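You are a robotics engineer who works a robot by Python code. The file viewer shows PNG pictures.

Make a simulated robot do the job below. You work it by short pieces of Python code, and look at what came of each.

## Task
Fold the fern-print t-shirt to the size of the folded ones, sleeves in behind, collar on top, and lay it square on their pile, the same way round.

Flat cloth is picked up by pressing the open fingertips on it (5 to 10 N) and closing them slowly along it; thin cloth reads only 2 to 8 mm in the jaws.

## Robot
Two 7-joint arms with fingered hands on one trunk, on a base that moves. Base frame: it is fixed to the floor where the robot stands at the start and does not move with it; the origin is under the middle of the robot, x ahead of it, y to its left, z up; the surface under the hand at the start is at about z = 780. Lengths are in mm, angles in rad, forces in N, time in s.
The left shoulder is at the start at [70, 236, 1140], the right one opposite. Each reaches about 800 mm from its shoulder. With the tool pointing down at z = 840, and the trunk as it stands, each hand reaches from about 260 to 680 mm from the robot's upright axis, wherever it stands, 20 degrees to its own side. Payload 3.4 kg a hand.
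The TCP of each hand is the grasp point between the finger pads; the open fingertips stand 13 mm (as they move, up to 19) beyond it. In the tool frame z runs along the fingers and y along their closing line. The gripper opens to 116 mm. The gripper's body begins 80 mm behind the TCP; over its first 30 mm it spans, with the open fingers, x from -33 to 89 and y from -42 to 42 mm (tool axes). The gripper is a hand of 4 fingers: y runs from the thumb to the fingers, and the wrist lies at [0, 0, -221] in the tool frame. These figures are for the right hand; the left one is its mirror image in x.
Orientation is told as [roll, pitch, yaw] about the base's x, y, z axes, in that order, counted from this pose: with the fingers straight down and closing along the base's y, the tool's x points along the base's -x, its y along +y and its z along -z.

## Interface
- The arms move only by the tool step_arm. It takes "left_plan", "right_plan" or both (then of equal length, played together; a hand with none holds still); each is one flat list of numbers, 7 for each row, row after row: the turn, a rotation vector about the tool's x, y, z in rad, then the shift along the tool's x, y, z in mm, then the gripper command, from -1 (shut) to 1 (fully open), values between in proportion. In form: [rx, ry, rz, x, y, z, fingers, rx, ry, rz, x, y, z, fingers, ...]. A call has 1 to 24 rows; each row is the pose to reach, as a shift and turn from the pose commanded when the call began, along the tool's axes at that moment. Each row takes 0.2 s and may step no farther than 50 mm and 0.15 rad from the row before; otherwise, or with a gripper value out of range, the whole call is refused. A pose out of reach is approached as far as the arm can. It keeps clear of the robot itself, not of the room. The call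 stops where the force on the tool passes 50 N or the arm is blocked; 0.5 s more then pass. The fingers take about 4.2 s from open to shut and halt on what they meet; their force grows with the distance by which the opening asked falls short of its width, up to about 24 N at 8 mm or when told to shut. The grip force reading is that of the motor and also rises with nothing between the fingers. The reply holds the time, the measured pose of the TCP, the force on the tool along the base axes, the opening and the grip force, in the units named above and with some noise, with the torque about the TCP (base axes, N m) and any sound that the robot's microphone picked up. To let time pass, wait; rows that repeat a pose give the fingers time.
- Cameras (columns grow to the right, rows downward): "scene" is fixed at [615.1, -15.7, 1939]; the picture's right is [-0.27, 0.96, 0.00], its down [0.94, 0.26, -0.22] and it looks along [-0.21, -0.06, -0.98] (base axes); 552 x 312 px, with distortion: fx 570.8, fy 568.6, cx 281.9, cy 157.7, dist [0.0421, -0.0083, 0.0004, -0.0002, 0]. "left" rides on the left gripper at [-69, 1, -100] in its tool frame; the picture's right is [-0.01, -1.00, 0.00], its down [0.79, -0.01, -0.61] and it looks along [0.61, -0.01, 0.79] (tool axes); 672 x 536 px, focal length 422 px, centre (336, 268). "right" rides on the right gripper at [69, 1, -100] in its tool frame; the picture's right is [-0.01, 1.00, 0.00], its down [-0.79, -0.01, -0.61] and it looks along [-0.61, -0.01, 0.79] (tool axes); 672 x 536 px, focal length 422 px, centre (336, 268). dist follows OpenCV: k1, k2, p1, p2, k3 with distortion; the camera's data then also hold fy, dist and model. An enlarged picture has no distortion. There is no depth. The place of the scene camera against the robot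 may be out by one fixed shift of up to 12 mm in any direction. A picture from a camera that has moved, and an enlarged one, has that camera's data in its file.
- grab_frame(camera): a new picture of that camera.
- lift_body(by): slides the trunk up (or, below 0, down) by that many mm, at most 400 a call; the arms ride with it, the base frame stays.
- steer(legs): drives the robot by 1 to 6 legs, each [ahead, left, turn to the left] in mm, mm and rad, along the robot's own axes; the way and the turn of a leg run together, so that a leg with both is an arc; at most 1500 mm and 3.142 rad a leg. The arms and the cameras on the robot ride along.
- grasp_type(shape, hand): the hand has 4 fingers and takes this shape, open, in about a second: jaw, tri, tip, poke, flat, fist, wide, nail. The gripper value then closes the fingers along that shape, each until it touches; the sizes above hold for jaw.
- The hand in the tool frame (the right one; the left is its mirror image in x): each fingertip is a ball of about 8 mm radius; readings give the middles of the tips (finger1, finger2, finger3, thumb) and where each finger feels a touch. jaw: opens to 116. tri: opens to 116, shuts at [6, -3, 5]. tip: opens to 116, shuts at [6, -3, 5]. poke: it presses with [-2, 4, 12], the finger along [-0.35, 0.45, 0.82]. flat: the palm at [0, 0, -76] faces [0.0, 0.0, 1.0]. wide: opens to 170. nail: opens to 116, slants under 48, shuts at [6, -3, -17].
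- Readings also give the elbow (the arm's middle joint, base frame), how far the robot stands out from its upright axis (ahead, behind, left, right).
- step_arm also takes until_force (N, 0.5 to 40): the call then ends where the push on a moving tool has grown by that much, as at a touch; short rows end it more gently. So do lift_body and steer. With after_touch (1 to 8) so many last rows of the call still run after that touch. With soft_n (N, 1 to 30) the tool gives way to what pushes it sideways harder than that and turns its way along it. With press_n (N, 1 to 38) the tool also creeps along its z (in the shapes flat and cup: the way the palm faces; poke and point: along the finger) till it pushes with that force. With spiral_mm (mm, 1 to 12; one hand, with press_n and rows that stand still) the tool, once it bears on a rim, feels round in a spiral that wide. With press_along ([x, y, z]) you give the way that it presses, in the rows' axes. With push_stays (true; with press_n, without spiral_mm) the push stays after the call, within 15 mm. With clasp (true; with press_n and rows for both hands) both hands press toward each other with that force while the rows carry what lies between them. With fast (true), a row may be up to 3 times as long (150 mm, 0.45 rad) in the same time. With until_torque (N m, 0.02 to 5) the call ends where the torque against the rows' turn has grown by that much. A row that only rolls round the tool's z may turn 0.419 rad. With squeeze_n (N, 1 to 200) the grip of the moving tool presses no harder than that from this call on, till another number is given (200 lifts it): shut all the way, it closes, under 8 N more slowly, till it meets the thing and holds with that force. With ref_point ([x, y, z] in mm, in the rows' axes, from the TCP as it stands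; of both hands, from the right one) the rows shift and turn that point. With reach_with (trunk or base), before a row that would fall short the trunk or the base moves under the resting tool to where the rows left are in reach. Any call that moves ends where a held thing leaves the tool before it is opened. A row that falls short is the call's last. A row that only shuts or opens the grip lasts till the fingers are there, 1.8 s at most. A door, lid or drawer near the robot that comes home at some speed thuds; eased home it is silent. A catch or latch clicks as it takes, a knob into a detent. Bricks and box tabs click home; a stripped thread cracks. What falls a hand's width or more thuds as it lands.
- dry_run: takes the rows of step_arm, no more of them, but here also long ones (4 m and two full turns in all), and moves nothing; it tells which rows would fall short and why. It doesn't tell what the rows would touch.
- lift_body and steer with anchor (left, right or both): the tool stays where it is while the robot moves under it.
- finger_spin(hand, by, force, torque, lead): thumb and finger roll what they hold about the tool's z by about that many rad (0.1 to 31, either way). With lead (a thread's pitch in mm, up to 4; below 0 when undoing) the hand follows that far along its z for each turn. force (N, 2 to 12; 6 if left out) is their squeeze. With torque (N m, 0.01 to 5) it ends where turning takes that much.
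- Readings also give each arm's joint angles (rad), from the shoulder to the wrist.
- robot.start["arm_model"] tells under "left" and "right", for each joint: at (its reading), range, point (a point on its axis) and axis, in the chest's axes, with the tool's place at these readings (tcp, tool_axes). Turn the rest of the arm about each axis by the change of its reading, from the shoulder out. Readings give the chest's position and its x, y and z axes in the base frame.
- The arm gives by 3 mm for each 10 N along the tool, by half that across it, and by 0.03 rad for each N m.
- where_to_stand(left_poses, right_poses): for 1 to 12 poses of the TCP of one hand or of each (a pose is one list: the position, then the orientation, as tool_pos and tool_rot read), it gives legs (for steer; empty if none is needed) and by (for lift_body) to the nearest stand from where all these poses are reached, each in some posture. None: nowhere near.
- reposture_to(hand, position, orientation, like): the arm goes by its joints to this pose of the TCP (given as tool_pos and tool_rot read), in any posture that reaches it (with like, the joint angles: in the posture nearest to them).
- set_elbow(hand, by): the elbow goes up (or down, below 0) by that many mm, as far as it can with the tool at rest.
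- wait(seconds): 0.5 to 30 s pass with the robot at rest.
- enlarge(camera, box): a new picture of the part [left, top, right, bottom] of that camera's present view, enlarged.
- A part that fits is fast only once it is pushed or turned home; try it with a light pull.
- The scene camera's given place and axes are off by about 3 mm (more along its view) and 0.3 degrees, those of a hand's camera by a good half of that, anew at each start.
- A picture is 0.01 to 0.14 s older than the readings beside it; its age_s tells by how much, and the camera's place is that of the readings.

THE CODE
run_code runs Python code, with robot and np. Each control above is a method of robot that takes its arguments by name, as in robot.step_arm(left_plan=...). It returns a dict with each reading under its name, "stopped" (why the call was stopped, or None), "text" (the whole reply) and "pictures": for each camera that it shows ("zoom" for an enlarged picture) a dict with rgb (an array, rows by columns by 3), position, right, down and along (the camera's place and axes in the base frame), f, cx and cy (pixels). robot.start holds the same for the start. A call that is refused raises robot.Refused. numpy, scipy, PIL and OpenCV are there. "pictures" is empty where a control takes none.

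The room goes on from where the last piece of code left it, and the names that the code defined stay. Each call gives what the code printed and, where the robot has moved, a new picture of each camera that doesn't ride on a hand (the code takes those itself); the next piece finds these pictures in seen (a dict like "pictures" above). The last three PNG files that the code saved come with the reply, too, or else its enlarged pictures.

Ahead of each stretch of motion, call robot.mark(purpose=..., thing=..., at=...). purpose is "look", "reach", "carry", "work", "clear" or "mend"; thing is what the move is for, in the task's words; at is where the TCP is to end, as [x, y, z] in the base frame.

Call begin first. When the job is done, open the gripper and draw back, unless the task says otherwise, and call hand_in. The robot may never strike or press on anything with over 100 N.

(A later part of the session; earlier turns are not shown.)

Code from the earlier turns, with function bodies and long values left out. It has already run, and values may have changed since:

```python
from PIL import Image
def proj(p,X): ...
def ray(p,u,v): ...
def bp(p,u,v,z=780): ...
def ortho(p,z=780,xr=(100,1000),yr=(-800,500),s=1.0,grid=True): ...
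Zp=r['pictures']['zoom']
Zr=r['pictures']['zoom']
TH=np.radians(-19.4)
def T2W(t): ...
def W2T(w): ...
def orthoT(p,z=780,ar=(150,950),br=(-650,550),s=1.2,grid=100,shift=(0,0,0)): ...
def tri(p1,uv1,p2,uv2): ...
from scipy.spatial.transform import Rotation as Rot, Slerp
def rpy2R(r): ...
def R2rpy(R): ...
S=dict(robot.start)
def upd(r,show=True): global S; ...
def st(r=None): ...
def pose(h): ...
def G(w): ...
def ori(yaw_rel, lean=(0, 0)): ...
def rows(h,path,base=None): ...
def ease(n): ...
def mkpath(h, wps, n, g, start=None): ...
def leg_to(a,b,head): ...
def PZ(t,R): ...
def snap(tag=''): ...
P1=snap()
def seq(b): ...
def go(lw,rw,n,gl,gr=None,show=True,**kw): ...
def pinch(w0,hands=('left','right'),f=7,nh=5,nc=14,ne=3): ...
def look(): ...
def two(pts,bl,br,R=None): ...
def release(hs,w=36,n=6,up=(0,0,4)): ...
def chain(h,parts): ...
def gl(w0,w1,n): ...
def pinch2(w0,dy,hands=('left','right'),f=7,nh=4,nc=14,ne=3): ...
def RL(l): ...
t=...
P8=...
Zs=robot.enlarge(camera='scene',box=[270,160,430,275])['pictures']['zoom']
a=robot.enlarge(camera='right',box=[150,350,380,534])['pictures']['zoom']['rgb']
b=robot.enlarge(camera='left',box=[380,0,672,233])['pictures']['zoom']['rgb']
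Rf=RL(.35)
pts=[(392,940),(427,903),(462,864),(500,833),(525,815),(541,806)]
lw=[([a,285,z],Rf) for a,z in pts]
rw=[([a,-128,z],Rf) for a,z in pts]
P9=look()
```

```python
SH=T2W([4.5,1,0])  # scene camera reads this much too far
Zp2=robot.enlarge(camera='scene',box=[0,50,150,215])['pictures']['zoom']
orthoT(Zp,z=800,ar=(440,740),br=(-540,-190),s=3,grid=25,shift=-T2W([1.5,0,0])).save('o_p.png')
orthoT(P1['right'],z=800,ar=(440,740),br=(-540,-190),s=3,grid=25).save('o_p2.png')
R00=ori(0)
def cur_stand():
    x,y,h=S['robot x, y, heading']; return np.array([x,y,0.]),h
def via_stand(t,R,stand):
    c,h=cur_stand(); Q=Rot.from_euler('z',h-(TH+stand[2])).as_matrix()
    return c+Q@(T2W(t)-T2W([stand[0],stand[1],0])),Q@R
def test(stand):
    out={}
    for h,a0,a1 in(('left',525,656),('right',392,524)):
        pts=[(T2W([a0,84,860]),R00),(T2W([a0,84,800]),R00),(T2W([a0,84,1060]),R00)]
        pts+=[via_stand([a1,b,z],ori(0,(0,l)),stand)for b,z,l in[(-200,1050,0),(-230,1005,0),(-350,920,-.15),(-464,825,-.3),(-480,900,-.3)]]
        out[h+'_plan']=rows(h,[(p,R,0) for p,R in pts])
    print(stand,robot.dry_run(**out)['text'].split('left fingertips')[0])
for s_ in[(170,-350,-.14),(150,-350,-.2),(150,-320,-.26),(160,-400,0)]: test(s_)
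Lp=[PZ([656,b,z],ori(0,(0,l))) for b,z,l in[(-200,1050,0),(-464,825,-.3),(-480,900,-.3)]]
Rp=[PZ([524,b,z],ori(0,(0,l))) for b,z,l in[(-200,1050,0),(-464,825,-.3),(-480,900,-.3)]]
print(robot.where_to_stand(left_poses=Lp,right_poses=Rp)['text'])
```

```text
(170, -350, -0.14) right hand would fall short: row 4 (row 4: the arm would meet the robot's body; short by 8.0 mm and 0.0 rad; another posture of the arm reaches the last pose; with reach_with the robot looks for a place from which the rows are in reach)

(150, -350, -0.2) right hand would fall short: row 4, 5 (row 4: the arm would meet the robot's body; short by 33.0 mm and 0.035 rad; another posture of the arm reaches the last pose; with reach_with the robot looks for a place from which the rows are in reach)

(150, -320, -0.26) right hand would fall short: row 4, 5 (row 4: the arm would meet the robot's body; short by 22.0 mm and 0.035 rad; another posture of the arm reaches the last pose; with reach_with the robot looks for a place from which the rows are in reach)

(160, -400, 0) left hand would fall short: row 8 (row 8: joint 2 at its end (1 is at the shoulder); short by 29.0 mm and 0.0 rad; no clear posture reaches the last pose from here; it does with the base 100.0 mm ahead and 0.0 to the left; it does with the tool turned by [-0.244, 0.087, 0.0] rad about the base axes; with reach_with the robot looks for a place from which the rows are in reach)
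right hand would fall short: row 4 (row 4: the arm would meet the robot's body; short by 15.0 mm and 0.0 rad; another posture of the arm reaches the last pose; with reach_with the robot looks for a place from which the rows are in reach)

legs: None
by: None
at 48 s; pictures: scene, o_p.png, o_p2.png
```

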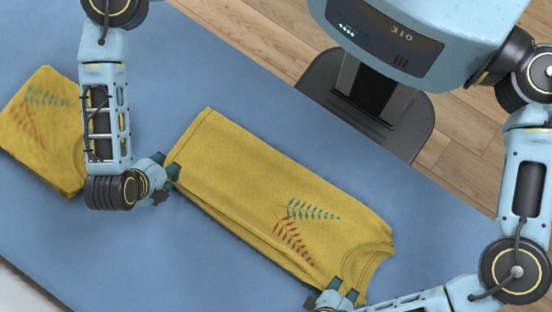

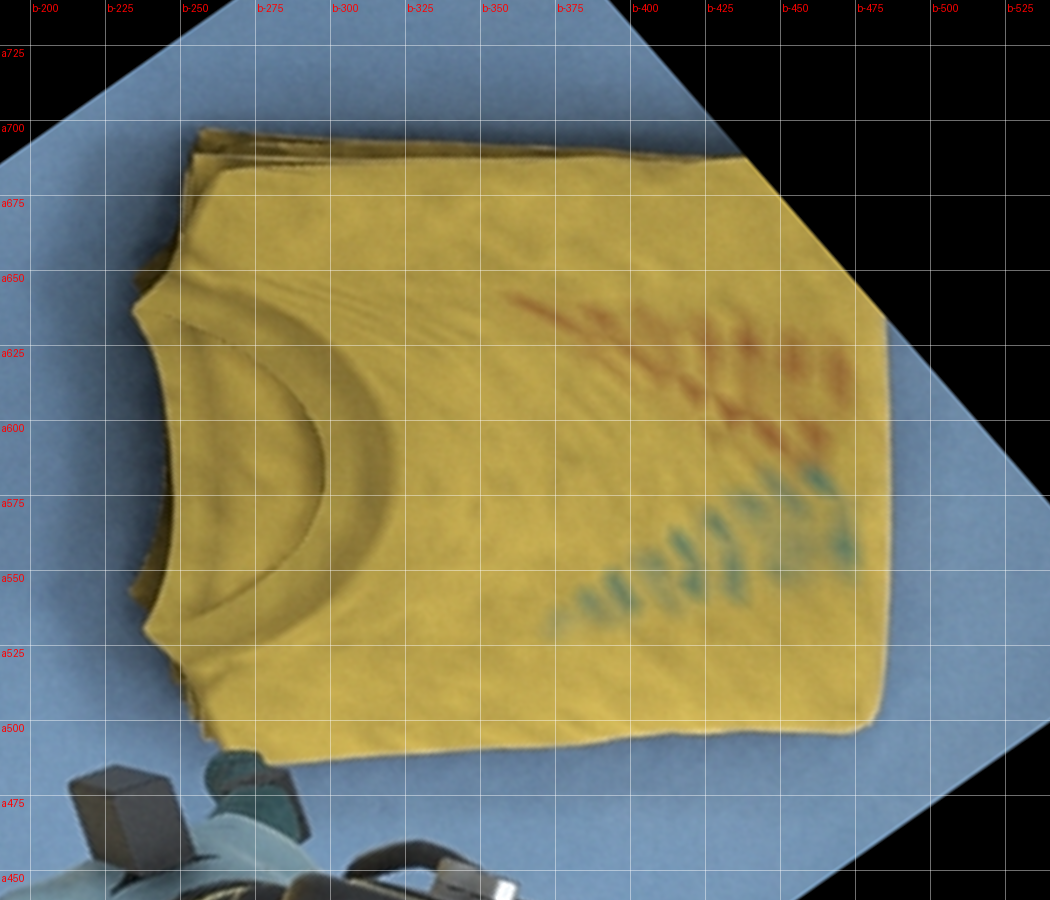

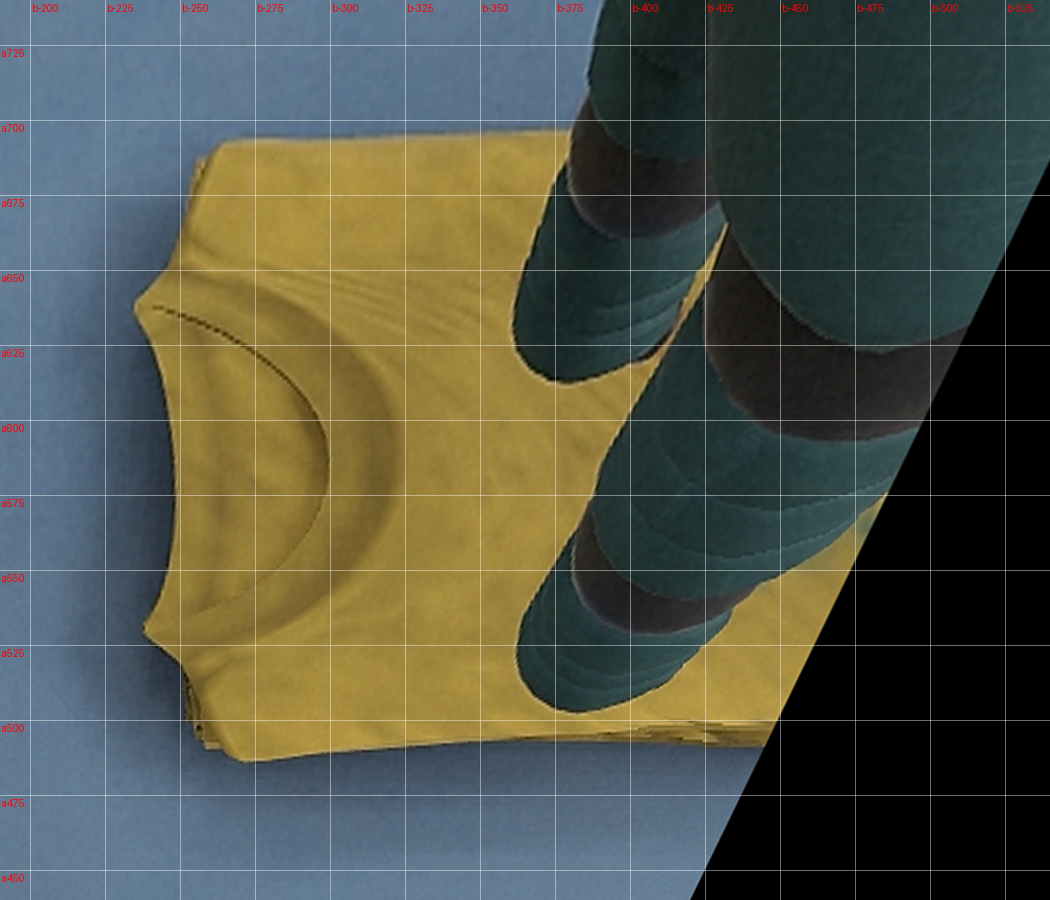

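```python
def legs2stand(legs):
    x,y,h=S['robot x, y, heading']; p=np.array([x,y])
    for a,l,ph in legs:
        V=np.eye(2) if abs(ph)<1e-4 else np.array([[np.sin(ph),-(1-np.cos(ph))],[1-np.cos(ph),np.sin(ph)]])/ph
        d=V@[a,l]; p=p+np.array([[np.cos(h),-np.sin(h)],[np.sin(h),np.cos(h)]])@d; h+=ph
    return W2T(np.r_[p,0])[:2].round(),round(h-TH,2)
for nm,Lp,Rp in [('far750',[PZ([750,300,820],R00)],None),('far800',[PZ([800,300,820],R00)],None),('far840',[PZ([840,300,820],R00)],None),
   ('end',[PZ([656,-464,830],R00)],[PZ([524,-464,830],R00)]),
   ('end lean',[PZ([656,-464,830],ori(0,(0,-.3)))],[PZ([524,-464,830],ori(0,(0,-.3)))]),
   ('all',[PZ([656,-464,830],R00),PZ([656,-240,1010],R00)],[PZ([524,-464,830],R00),PZ([524,-240,1010],R00)])]:
    kw={'left_poses':Lp}
    if Rp: kw['right_poses']=Rp
    r=robot.where_to_stand(**kw); print(nm,r['text'].replace('\n',' '), legs2stand(r['legs']) if r.get('legs') is not None else None)
def test(stand,tail=[(-225,1020,0),(-350,930,-.1),(-464,835,-.25),(-464,900,-.1)]):
    out={}
    for h,a0,a1 in(('left',525,656),('right',392,524)):
        pts=[(T2W([a0,84,860]),R00),(T2W([a0,84,800]),R00),(T2W([a0,84,1030]),R00)]
        pts+=[via_stand([a1,b,z],ori(0,(0,l)),stand)for b,z,l in tail]
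        out[h+'_plan']=rows(h,[(p,R,0) for p,R in pts])
    print(stand,robot.dry_run(**out)['text'].split('left fingertips')[0])
for s_ in[(170,-350,-.14),(140,-350,-.14),(140,-350,-.2),(150,-370,-.1),(120,-380,-.14),(110,-400,-.14),(150,-330,-.14)]: test(s_)
```

```text
far750 legs: [[150.0, 0.0, 0.0], [0.0, 0.0, -0.262]] by: 0.0 (array([208.,  84.]), np.float64(-0.26))
far800 legs: [[150.0, 0.0, 0.0], [0.0, 0.0, -0.262]] by: -100.0 (array([208.,  84.]), np.float64(-0.26))
far840 legs: [[150.0, 0.0, 0.0], [0.0, 0.0, -0.524]] by: -100.0 (array([208.,  84.]), np.float64(-0.52))
end legs: [[150.0, -375.0, 0.0], [0.0, 0.0, -0.524]] by: 0.0 (array([ 210., -291.]), np.float64(-0.52))
end lean legs: [[75.0, -450.0, 0.0], [0.0, 0.0, -0.524]] by: -100.0 (array([ 136., -366.]), np.float64(-0.52))
all legs: [[150.0, -375.0, 0.0], [0.0, 0.0, -0.262]] by: 0.0 (array([ 210., -291.]), np.float64(-0.26))
(170, -350, -0.14) every row is in reach

(140, -350, -0.14) every row is in reach

(140, -350, -0.2) right hand would fall short: row 4 (row 4: the arm would meet the robot's body; short by 6.0 mm and 0.0 rad; another posture of the arm reaches the last pose; with reach_with the robot looks for a place from which the rows are in reach)

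(150, -370, -0.1) every row is in reach

(120, -380, -0.14) right hand would fall short: row 4 (row 4: joint 2 at its end (1 is at the shoulder); short by 22.0 mm and 0.017 rad; another posture of the arm reaches the last pose; with reach_with the robot looks for a place from which the rows are in reach)

(110, -400, -0.14) right hand would fall short: row 4, 5 (row 4: the arm would meet the robot's body; short by 45.0 mm and 0.017 rad; another posture of the arm reaches the last pose; with reach_with the robot looks for a place from which the rows are in reach)

(150, -330, -0.14) left hand would fall short: row 6 (row 6: joint 2 at its end (1 is at the shoulder); short by 10.0 mm and 0.017 rad; another posture of the arm reaches the last pose; with reach_with the robot looks for a place from which the rows are in reach)
at 48 s; pictures: scene
```

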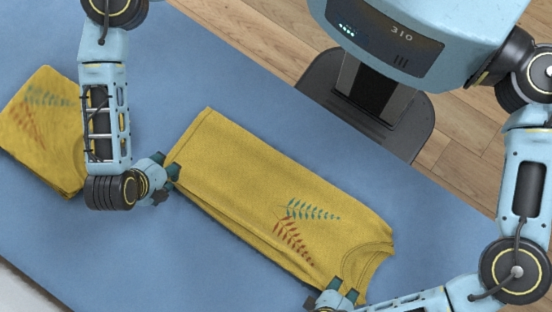

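```python
robot.mark(purpose='clear',thing='fern-print t-shirt, far fold',at=[float(x) for x in T2W([555,285,850])])
pl=chain('left',[([([547,284,812],Rf)],7,gl(0,40,7)),([([556,280,850],RL(.3)),([545,190,875],ori(.8,(.12,0))),([527,84,850],R00)],17,G(64))])
pr=chain('right',[([([547,-129,812],Rf)],7,gl(0,40,7)),([([556,-126,850],RL(.3)),([470,-30,875],ori(.8,(.12,0))),([392,84,850],R00)],17,G(64))])
def maxstep(h,path):
    cur=pose(h); m=[0,0]
    for p,R,g in path:
        m=[max(m[0],np.linalg.norm(p-cur[0])),max(m[1],Rot.from_matrix(cur[1].T@R).magnitude())]; cur=(p,R)
    return np.round(m,3)
print(maxstep('left',pl),maxstep('right',pr))
t=robot.dry_run(left_plan=rows('left',pl),right_plan=rows('right',pr))['text']; print(t)
if t.startswith('every row') and max(maxstep('left',pl)[1],maxstep('right',pr)[1])<.15:
    r=upd(robot.step_arm(left_plan=rows('left',pl),right_plan=rows('right',pr)))
    P10=look()
    orthoT(P10['scene'],z=790,ar=(200,800),br=(-250,450),s=1.8,grid=50).save('o_s.png')
    Image.fromarray(np.hstack([np.array(orthoT(P10['left'],z=790,ar=(300,620),br=(-70,240),s=2,grid=50)),np.array(orthoT(P10['right'],z=790,ar=(300,620),br=(-70,240),s=2,grid=50))])).save('o_lr.png')
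```

```text
[21.579  0.151] [29.442  0.138]
every row is in reach
left fingertips at the last pose, as now bent (base frame): [[544.0, -96.0, 849.0], [509.0, -81.0, 848.0], [504.0, -96.0, 848.0], [539.0, -111.0, 848.0]]
right fingertips at the last pose, as now bent (base frame): [[380.0, -40.0, 850.0], [417.0, -50.0, 849.0], [412.0, -65.0, 849.0], [376.0, -55.0, 849.0]]
at 48 s; pictures: scene
```

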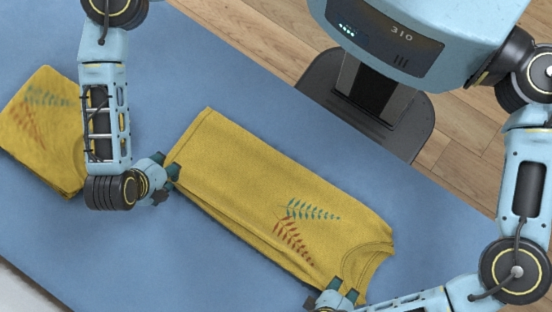

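```python
pl=chain('left',[([([547,284,812],Rf)],6,gl(0,38,6)),([([556,280,850],ori(1.45,(.3,0))),([545,190,875],ori(.8,(.12,0))),([527,84,850],R00)],18,G(64))])
pr=chain('right',[([([547,-129,812],Rf)],6,gl(0,38,6)),([([556,-126,850],ori(1.47,(.3,0))),([470,-30,875],ori(.8,(.12,0))),([392,84,850],R00)],18,G(64))])
print(maxstep('left',pl),maxstep('right',pr))
r=upd(robot.step_arm(left_plan=rows('left',pl),right_plan=rows('right',pr)))
P10=look()
orthoT(P10['scene'],z=790,ar=(200,800),br=(-250,450),s=1.8,grid=50).save('o_s.png')
Image.fromarray(np.hstack([np.array(orthoT(P10['left'],z=790,ar=(300,620),br=(-70,240),s=2,grid=50)),np.array(orthoT(P10['right'],z=790,ar=(300,620),br=(-70,240),s=2,grid=50))])).save('o_lr.png')
```

```text
[20.234  0.122] [27.761  0.122]
t 53.1 stopped None base [82.2, 59.5, -0.332] chest z 1139.8
  left T [526.5  84.4 850.1] rot [-0.002, -0.005, -0.34] F [-0.2, 0.3, 0.2] w 64.5 gf 0.2 q [1.545, 0.229, -1.744, 1.464, -1.585, 1.386, -0.335]
  right T [390.9  83.4 851.3] rot [0.002, 0.0, -0.335] F [0.7, -0.1, -0.1] w 64.1 gf 0.1 q [1.731, 0.302, -1.92, 2.018, 1.58, -1.234, 0.119]
at 53 s; pictures: scene, lr.png, o_s.png, o_lr.png
```

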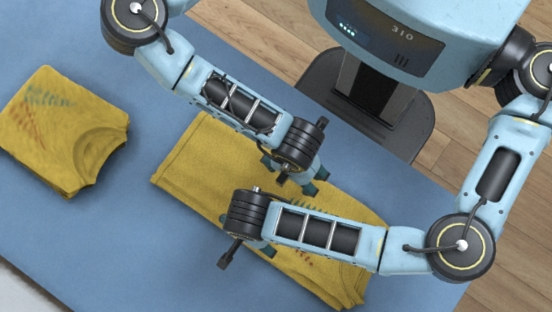

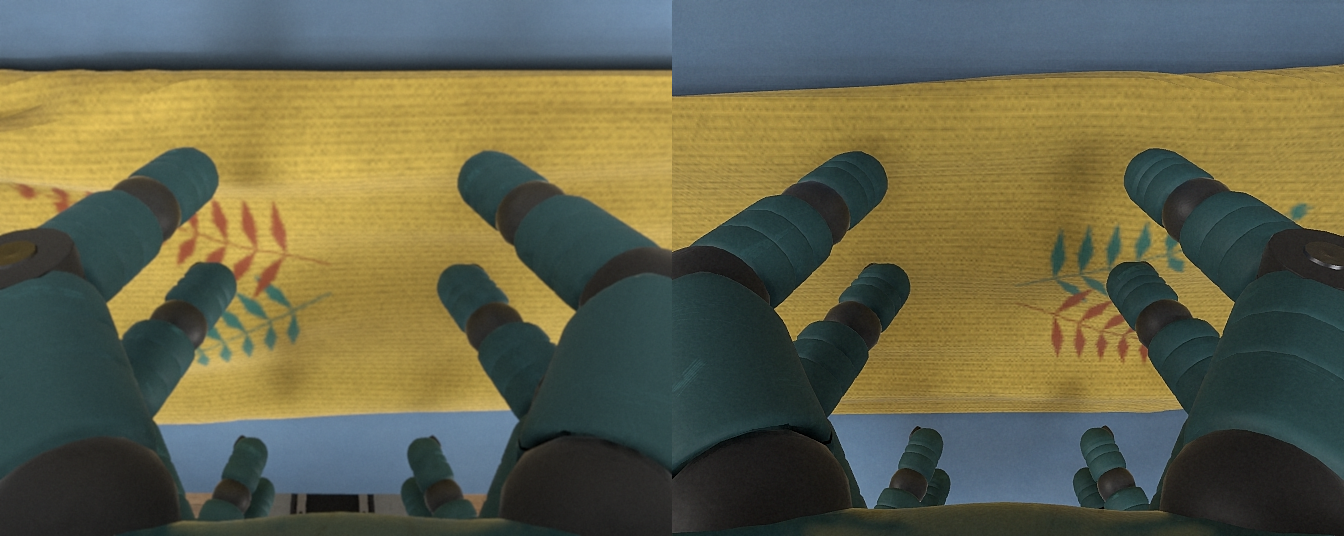

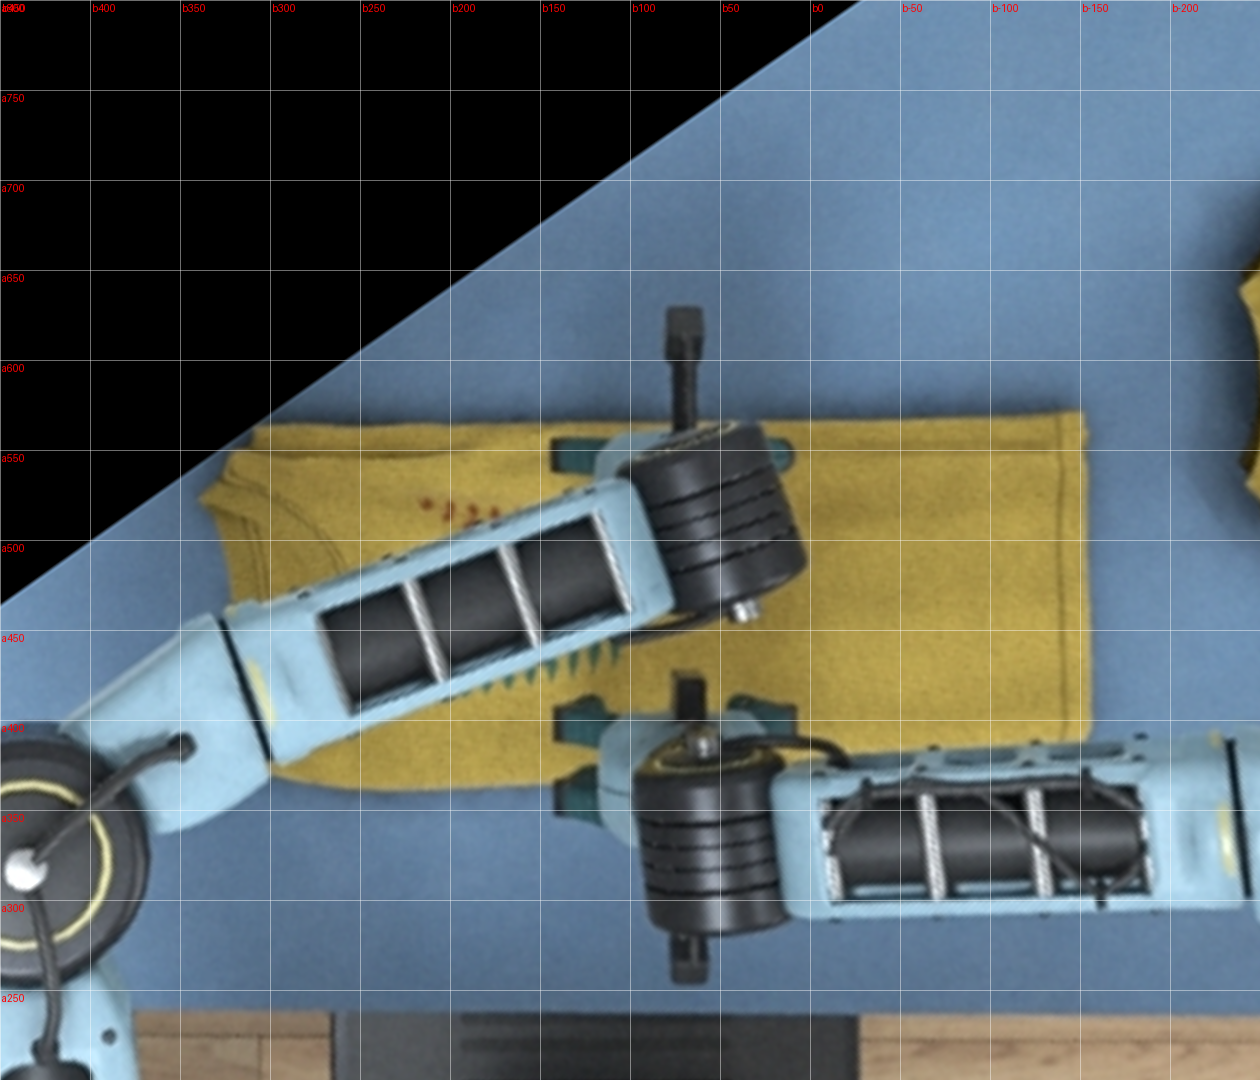

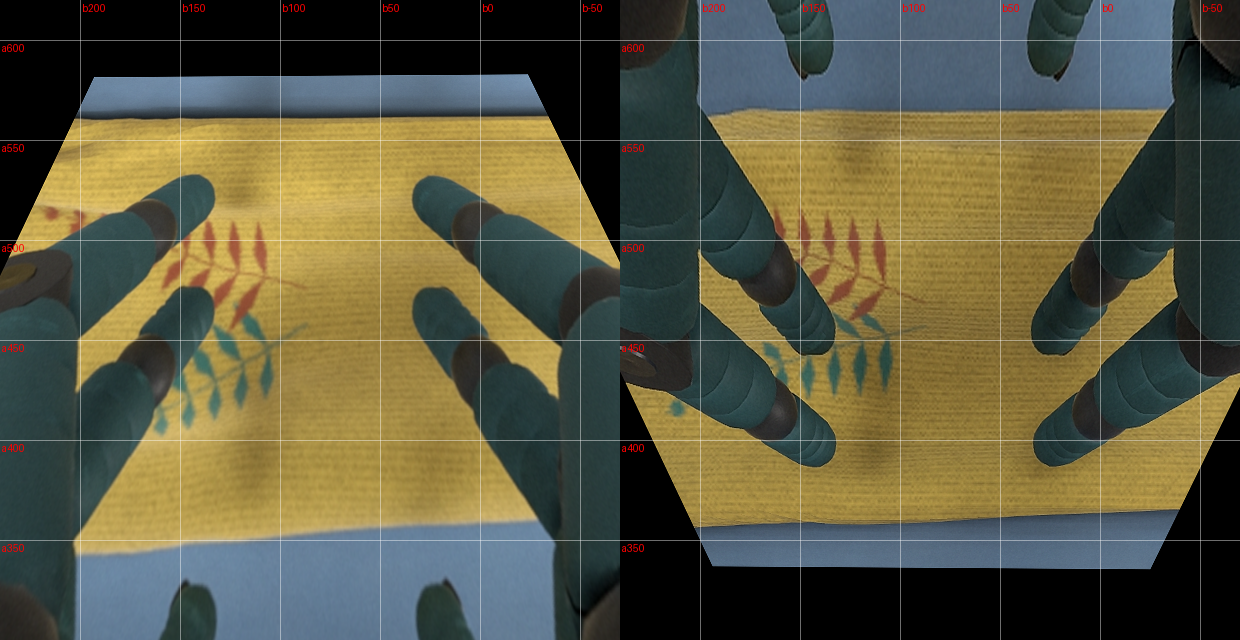

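```python
Rg=ori(0.025)
robot.mark(purpose='reach',thing='fern-print t-shirt, middle of its length',at=[float(x) for x in T2W([529,89.5,800])])
r=go([([529,89.5,815],Rg),([529,89.5,791],Rg)],[([393,86,815],Rg),([393,86,791],Rg)],10,G(64),until_force=4)
if max(S['left_tool_pos'][2],S['right_tool_pos'][2])<810:
    robot.mark(purpose='work',thing='fern-print t-shirt: pinch the cross fold line',at=[float(x) for x in T2W([529,89.5,797])])
    r=pinch(64,f=8,nh=6,nc=15,ne=3)
    print(S['left_fingertips'],S['right_fingertips'])
P11=look()
orthoT(P11['scene'],z=790,ar=(200,800),br=(-250,450),s=1.8,grid=50).save('o_s.png')
a=robot.enlarge(camera='right',box=[220,40,460,232])['pictures']['zoom']['rgb']
b=robot.enlarge(camera='left',box=[220,40,460,232])['pictures']['zoom']['rgb']
Image.fromarray(np.hstack([b,a])).save('z1.png')
```

```text
t 56.3 stopped stopped in row 10 (left hand): the force on the tool changed by as much as was asked; the commanded pose now lies on the row's line, as far along as the tool got base [82.2, 59.5, -0.332] chest z 1139.7
  left T [528.7  89.6 798.8] rot [0.005, 0.004, -0.314] F [0.5, 0.0, 2.1] w 64.2 gf 0.1 q [1.457, 0.206, -1.796, 1.393, -1.641, 1.311, -0.342]
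  right T [392.7  85.8 797.5] rot [0.002, 0.004, -0.318] F [0.9, 0.5, 2.4] w 64.5 gf 0.1 q [1.623, 0.258, -1.998, 1.941, 1.464, -1.164, 0.106]
t 66.0 stopped None base [82.2, 59.5, -0.332] chest z 1139.8
  left T [528.5  89.5 795.9] rot [0.004, 0.002, -0.314] F [0.9, -0.9, 8.6] w 14.7 gf 24.2 q [1.45, 0.204, -1.798, 1.386, -1.644, 1.306, -0.346]
  right T [393.   86.1 794.7] rot [0.003, -0.002, -0.318] F [-0.2, 0.6, 7.2] w 14.7 gf 24.1 q [1.613, 0.257, -2.0, 1.934, 1.452, -1.164, 0.106]
[[-19.1, 9.3, 2.9], [19.4, 9.7, 2.0], [18.7, -11.4, 3.1], [-17.9, -10.9, 1.6]] [[19.4, 8.4, 0.8], [-18.2, 10.0, 1.6], [-18.0, -9.1, 1.5], [18.2, -11.1, 1.8]]
at 66 s; pictures: scene, lr.png, o_s.png, z1.png
```

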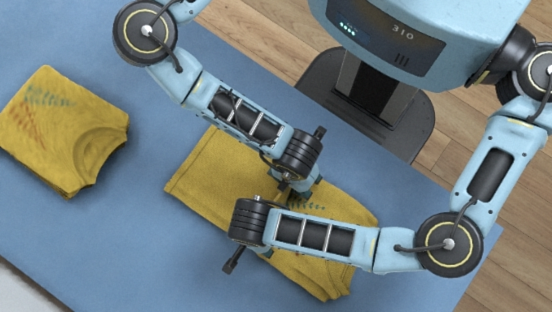

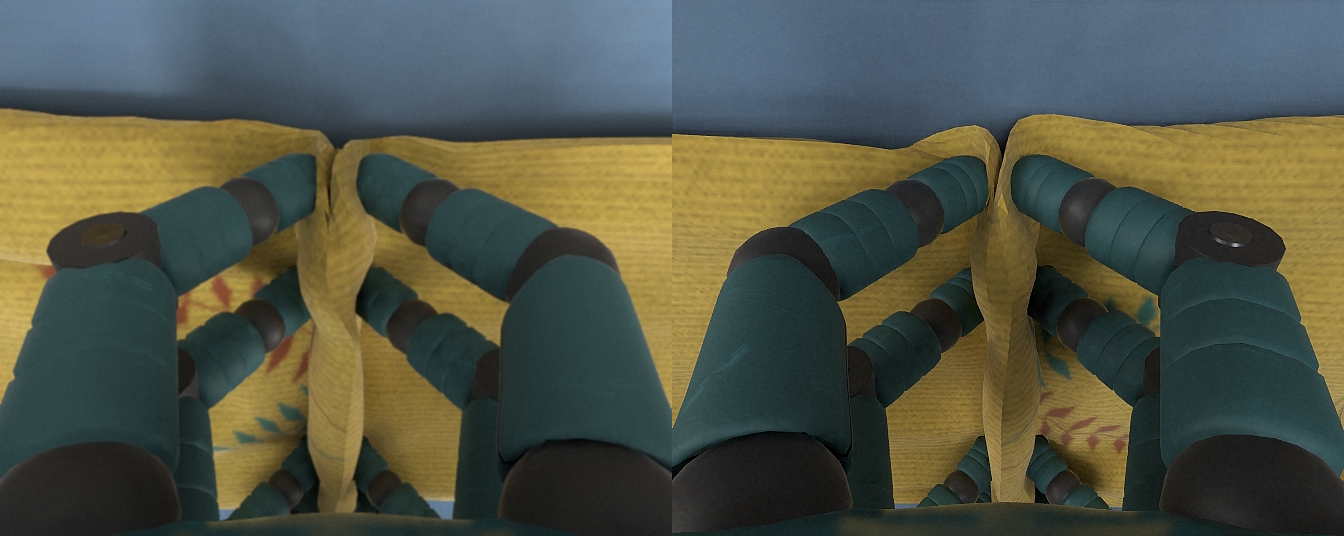

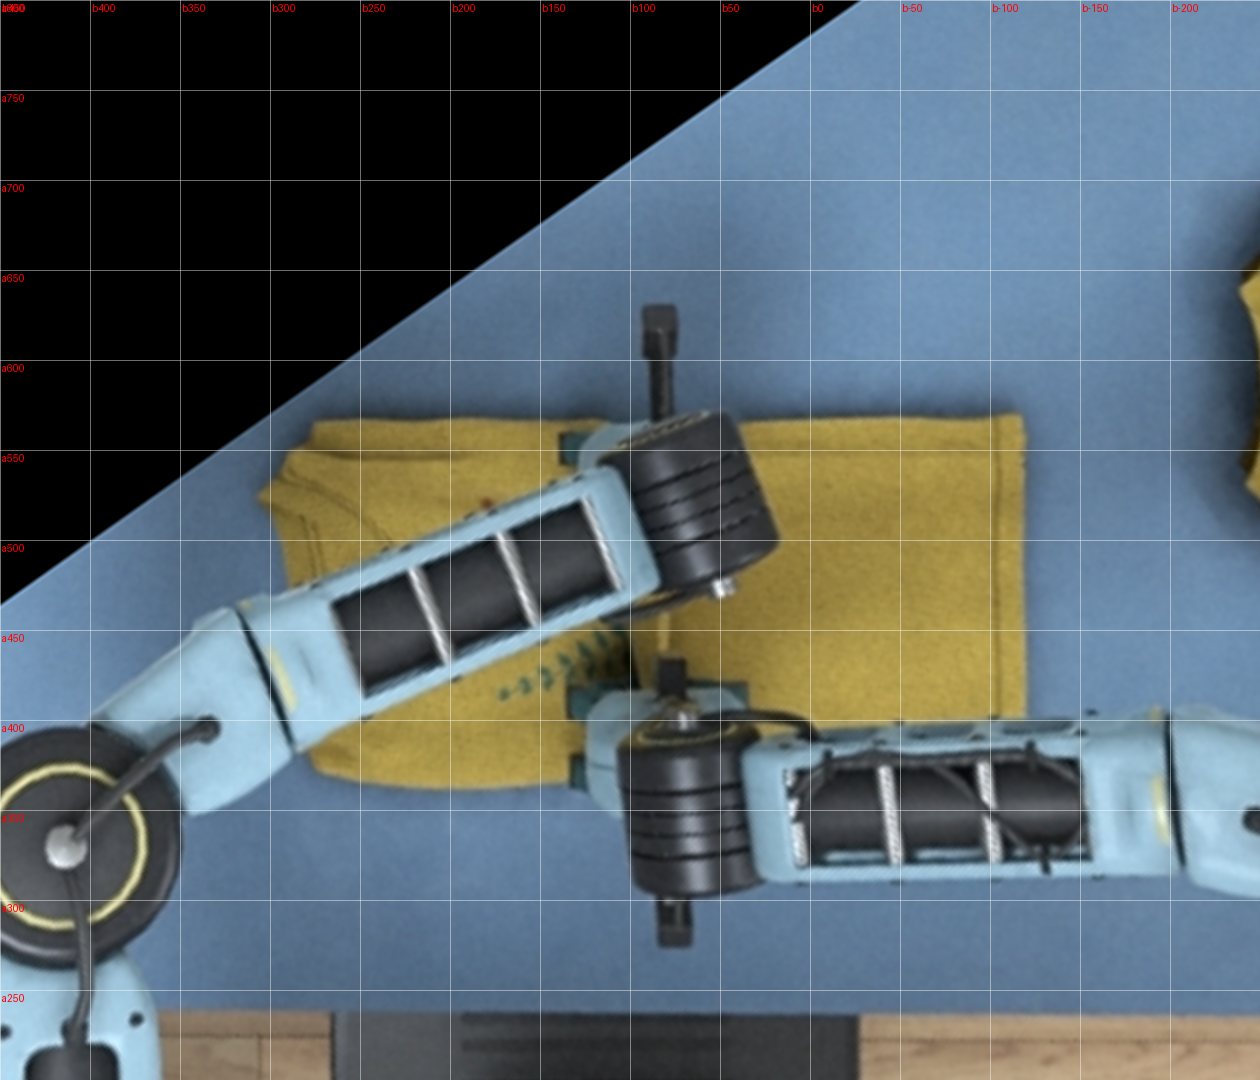

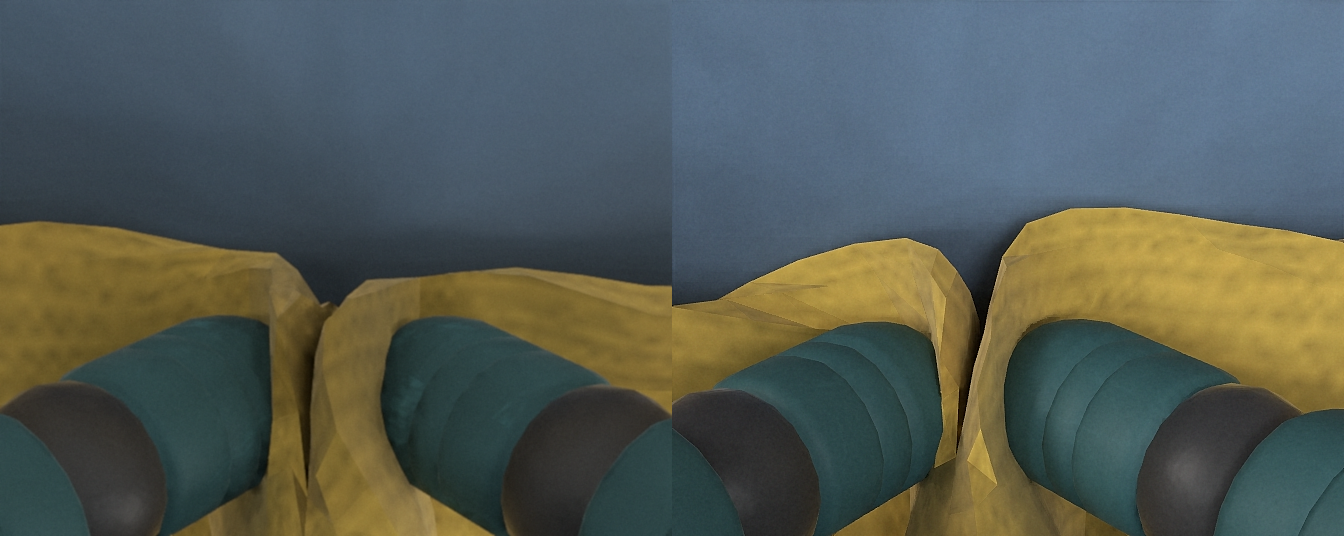

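```python
STAND=(175,-345,-.14)
Rp_=ori(0.01)
ends={'left':via_stand([658,-214.3,1030],Rp_,STAND),'right':via_stand([522,-215.7,1030],Rp_,STAND)}
paths={}
for h in ends:
    p0,Rs=pose(h); p1,R1=ends[h]; sl=Slerp([0,1],Rot.from_matrix([Rs,R1])); n=18; out=[]
    for u in ease(n):
        v=0.55*u+0.45*u*u
        out.append((np.r_[p0[:2]+(p1[:2]-p0[:2])*v,p0[2]+(p1[2]-p0[2])*u],sl(min(v,1)).as_matrix(),-1))
    paths[h]=out; print(h,W2T(p1).round(),maxstep(h,out))
t=robot.dry_run(left_plan=rows('left',paths['left']),right_plan=rows('right',paths['right']))['text']; print(t)
if t.startswith('every row'):
    robot.mark(purpose='work',thing='fern-print t-shirt: fold it in half by lifting its middle',at=[float(x) for x in ends['left'][0]])
    r=upd(robot.step_arm(left_plan=rows('left',paths['left']),right_plan=rows('right',paths['right'])))
    P12=look()
    Image.fromarray(P12['scene']['rgb']).resize((1380,780),Image.LANCZOS).save('s.png')
```

```text
left [ 516.  283. 1030.] [2.1562e+01 1.0000e-02]
right [ 382.  262. 1030.] [2.0752e+01 1.0000e-02]
every row is in reach
left fingertips at the last pose, as now bent (base frame): [[602.0, 102.0, 1024.0], [565.0, 110.0, 1024.0], [561.0, 89.0, 1023.0], [597.0, 82.0, 1024.0]]
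right fingertips at the last pose, as now bent (base frame): [[431.0, 132.0, 1025.0], [468.0, 127.0, 1024.0], [465.0, 109.0, 1024.0], [428.0, 113.0, 1024.0]]
t 71.2 stopped None base [82.2, 59.5, -0.33] chest z 1140.4
  left T [ 516.4  284.6 1025.8] rot [-0.007, 0.002, -0.183] F [0.6, -0.6, -0.8] w 14.5 gf 23.7 q [1.831, 0.859, -1.557, 1.794, -1.354, 1.731, -0.464]
  right T [ 382.4  263.4 1026.6] rot [0.0, 0.002, -0.178] F [0.5, 0.1, -0.6] w 14.5 gf 24.2 q [1.909, -0.298, -1.513, 1.29, 1.894, -1.616, -0.122]
at 72 s; pictures: scene, lr.png, s.png
```

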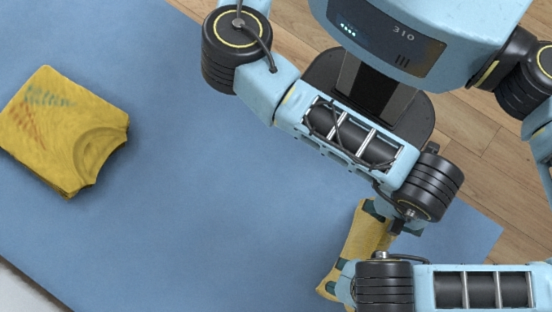

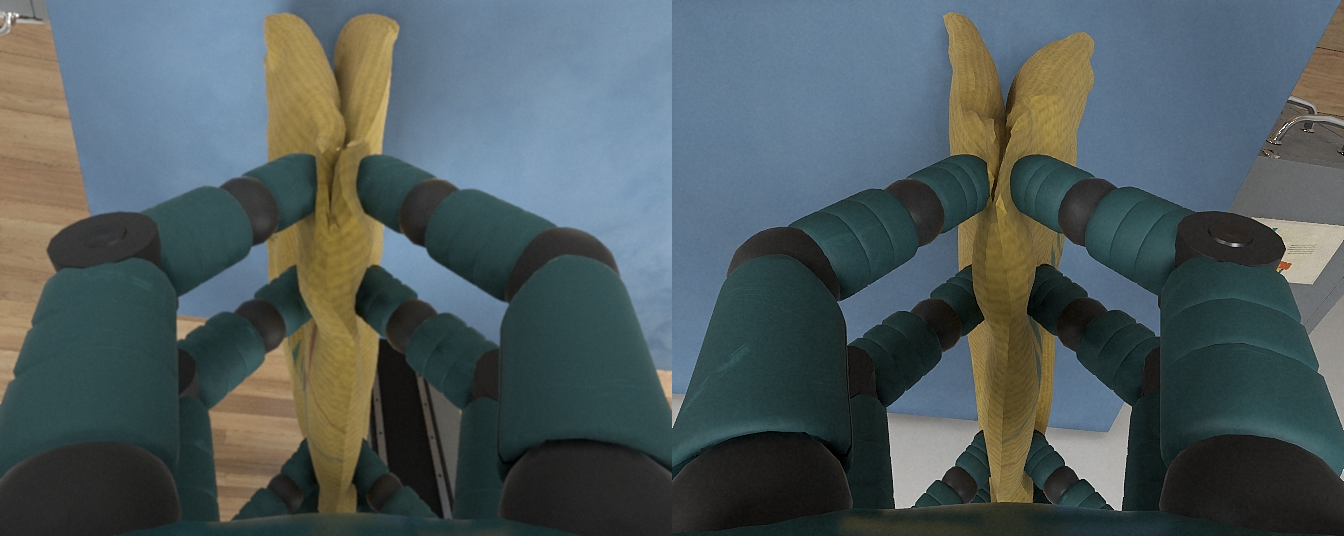

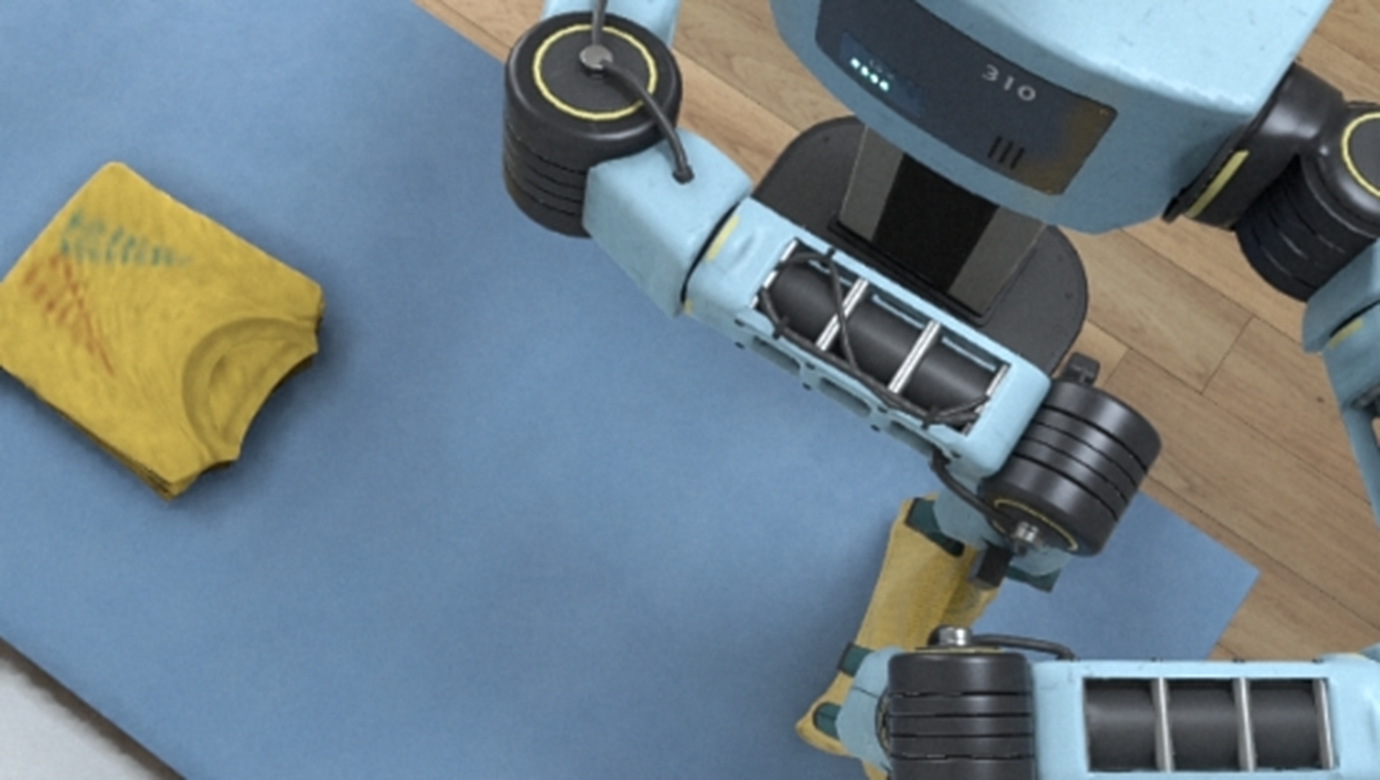

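```python
print('far hem corner',tri(P12['scene'],(316,290),P12['left'],(392,20)))
for nm,p,uv in[('far hem',P12['left'],(392,20)),('far shoulder',P12['left'],(272,16)),('near hem',P12['right'],(278,15)),('near sh',P12['right'],(417,35))]:
    print(nm,[W2T(bp(p,*uv,z)).round() for z in(800,820,840)])
Rq=ori(0.01,(0,-.25))
ends={'left':via_stand([658,-164.3,1024],Rq,STAND),'right':via_stand([522,-165.7,1024],Rq,STAND)}
paths={h:mkpath(h,[(W2T(ends[h][0]),ends[h][1])],5,-1) for h in ends}
full={}
for h,a1 in(('left',658),('right',522)):
    full[h+'_plan']=rows(h,paths[h]+[via_stand([a1,b,z],Rq,STAND)+(-1,) for b,z in[(-200,1005),(-260,1000),(-350,930),(-455,838),(-470,890)]])
t=robot.dry_run(**full)['text']; print(t)
print(leg_to(STAND[0],STAND[1],TH+STAND[2]))
```

```text
far hem corner (array([554.2, 250.4, 805.1]), np.float64(4.6))
far hem [array([552., 251., 800.]), array([554., 253., 820.]), array([556., 256., 840.])]
far shoulder [array([541., 330., 800.]), array([544., 328., 820.]), array([546., 326., 840.])]
near hem [array([356., 221., 800.]), array([354., 223., 820.]), array([351., 225., 840.])]
near sh [array([354., 316., 800.]), array([352., 312., 820.]), array([349., 308., 840.])]
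every row is in reach
left fingertips at the last pose, as now bent (base frame): [[554.0, -149.0, 890.0], [517.0, -141.0, 890.0], [513.0, -160.0, 884.0], [550.0, -167.0, 885.0]]
right fingertips at the last pose, as now bent (base frame): [[381.0, -118.0, 891.0], [419.0, -123.0, 891.0], [416.0, -141.0, 886.0], [379.0, -136.0, 886.0]]
[145.2399366421476, -420.1905892745261, -0.1485938748868999]
at 72 s; pictures: scene
```

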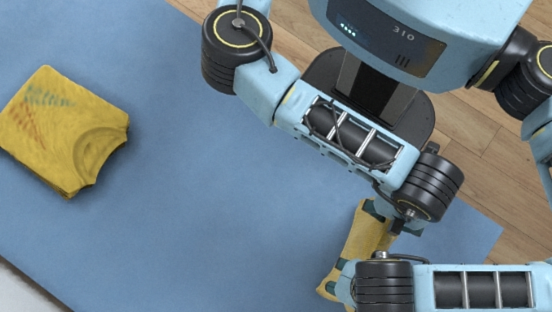

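```python
robot.mark(purpose='carry',thing='folded fern-print t-shirt to the pile',at=[float(x) for x in T2W([658,-165,1024])])
r=upd(robot.step_arm(left_plan=rows('left',paths['left']),right_plan=rows('right',paths['right'])))
r=upd(robot.steer(legs=[leg_to(STAND[0],STAND[1],TH+STAND[2])]))
print(W2T(cur_stand()[0]),cur_stand()[1]-TH)
P13=look()
Image.fromarray(P13['scene']['rgb']).resize((1380,780),Image.LANCZOS).save('s.png')
```

```text
t 73.8 stopped None base [82.2, 59.5, -0.332] chest z 1139.8
  left T [ 508.5  333.2 1024.9] rot [0.248, -0.003, -0.181] F [0.5, -0.6, -0.1] w 14.3 gf 24.2 q [1.96, 0.838, -1.733, 1.801, -1.412, 1.857, -0.487]
  right T [ 374.7  311.8 1023.9] rot [0.241, 0.0, -0.181] F [-0.1, -0.4, -0.3] w 14.1 gf 23.8 q [1.833, -0.283, -1.473, 1.325, 1.829, -1.41, -0.094]
t 77.0 stopped None base [42.4, -386.7, -0.481] chest z 1139.8
  left T [ 654.4 -171.8 1024.7] rot [0.251, -0.002, -0.325] F [1.3, 0.2, 0.1] w 14.3 gf 23.9 q [1.958, 0.836, -1.733, 1.798, -1.412, 1.859, -0.485]
  right T [ 518.9 -173.9 1023.9] rot [0.243, 0.0, -0.326] F [0.4, -0.3, -0.3] w 14.1 gf 24.5 q [1.833, -0.281, -1.473, 1.326, 1.829, -1.41, -0.096]
[ 168.4393504  -350.66056984    0.        ] -0.14240612511310008
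at 77 s; pictures: scene, lr.png, s.png
```

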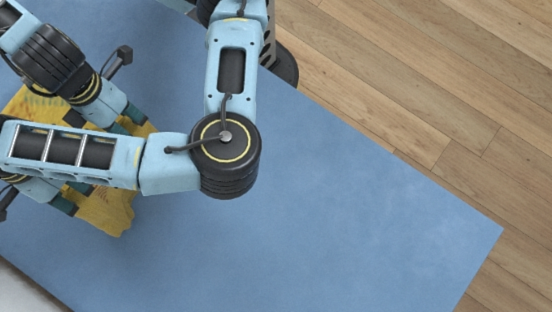

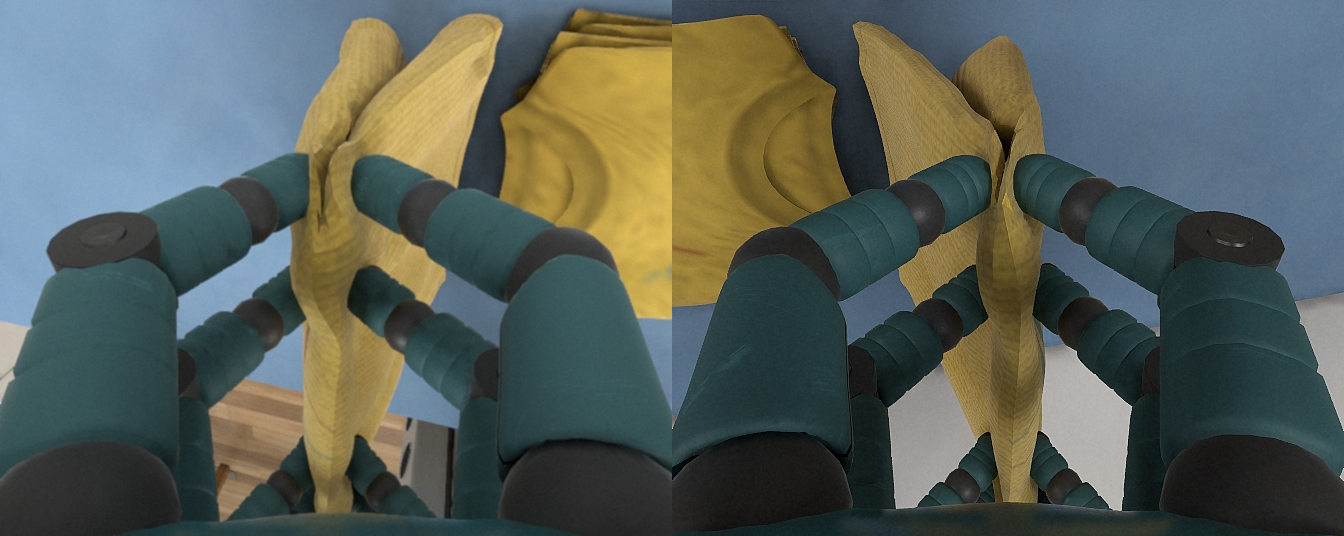

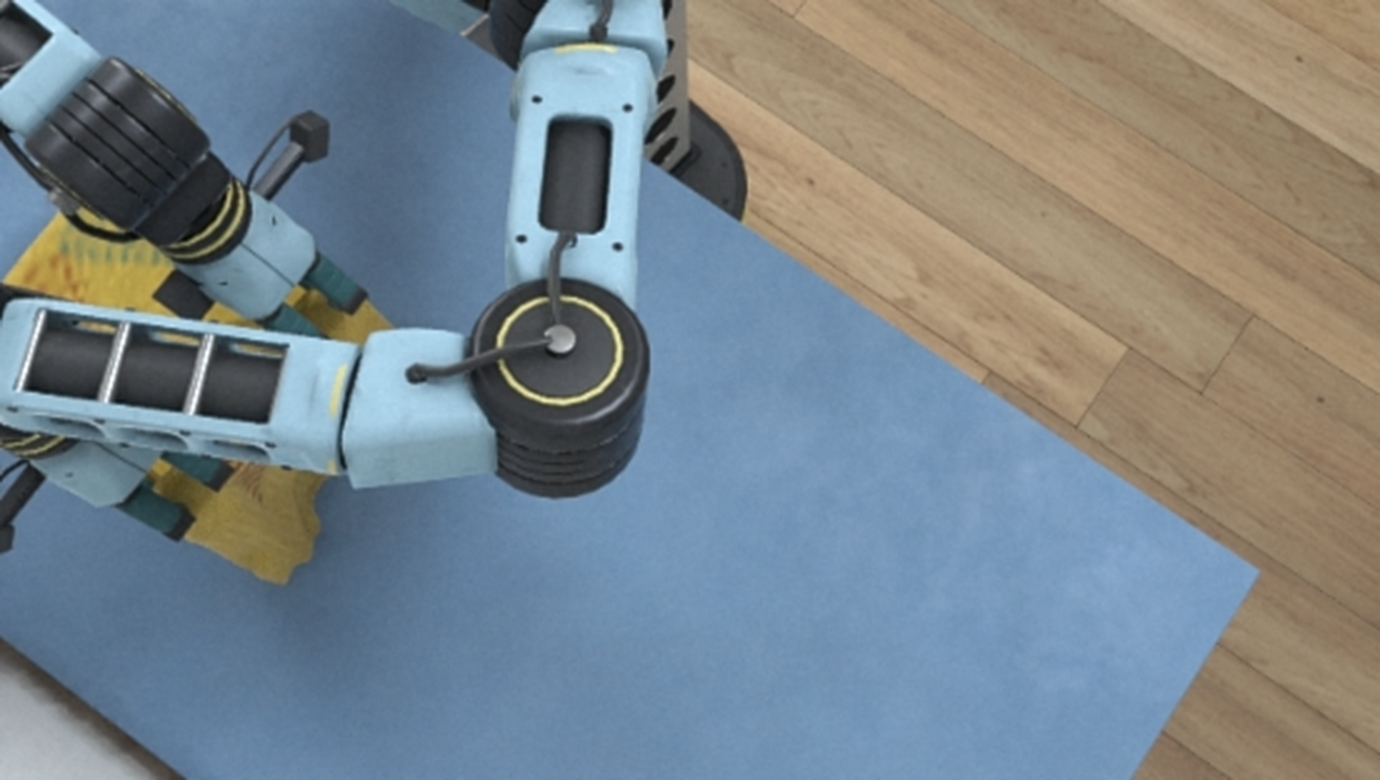

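```python
Image.fromarray(np.hstack([np.array(orthoT(P13['left'],z=810,ar=(440,740),br=(-380,-100),s=2.4,grid=25)),np.array(orthoT(P13['right'],z=810,ar=(440,740),br=(-380,-100),s=2.4,grid=25))])).save('o_lr.png')
print('far collar tip',tri(P13['left'],(502,116),Zp,(177,254)))
print('near collar tip',tri(P13['right'],(836-672,90),Zp,(238,172)))
print('far collar tip L/R0',tri(P13['left'],(502,116),Zr,(281,418)))
print('far sh corner',tri(P13['left'],(566,48),P1['right'],(265,322)))
print('near sh corner',tri(P13['right'],(765-672,16),Zp,(237,125)))
for nm,p,uv in[('far hem',P13['left'],(498,18)),('near hem',P13['right'],(858-672,23)),('near hem L',P13['left'],(440,285)),('far hem R',P13['right'],(905-672,285))]:
    print(nm,[W2T(bp(p,*uv,z)).round() for z in(800,820,840)])
```

```text
far collar tip (array([ 636.5, -230.5,  815.5]), np.float64(6.3))
near collar tip (array([ 530.3, -239. ,  791.6]), np.float64(1.5))
far collar tip L/R0 (array([ 632.2, -233.9,  807.5]), np.float64(0.4))
far sh corner (array([ 677.2, -258.8,  813.8]), np.float64(1.5))
near sh corner (array([ 487.1, -273.4,  786.2]), np.float64(6.4))
far hem [array([ 689., -218.,  800.]), array([ 691., -216.,  820.]), array([ 693., -215.,  840.])]
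near hem [array([ 489., -215.,  800.]), array([ 486., -214.,  820.]), array([ 484., -213.,  840.])]
near hem L [array([ 471., -219.,  800.]), array([ 486., -217.,  820.]), array([ 502., -216.,  840.])]
far hem R [array([ 704., -216.,  800.]), array([ 688., -215.,  820.]), array([ 672., -214.,  840.])]
at 77 s; pictures: o_lr.png
```

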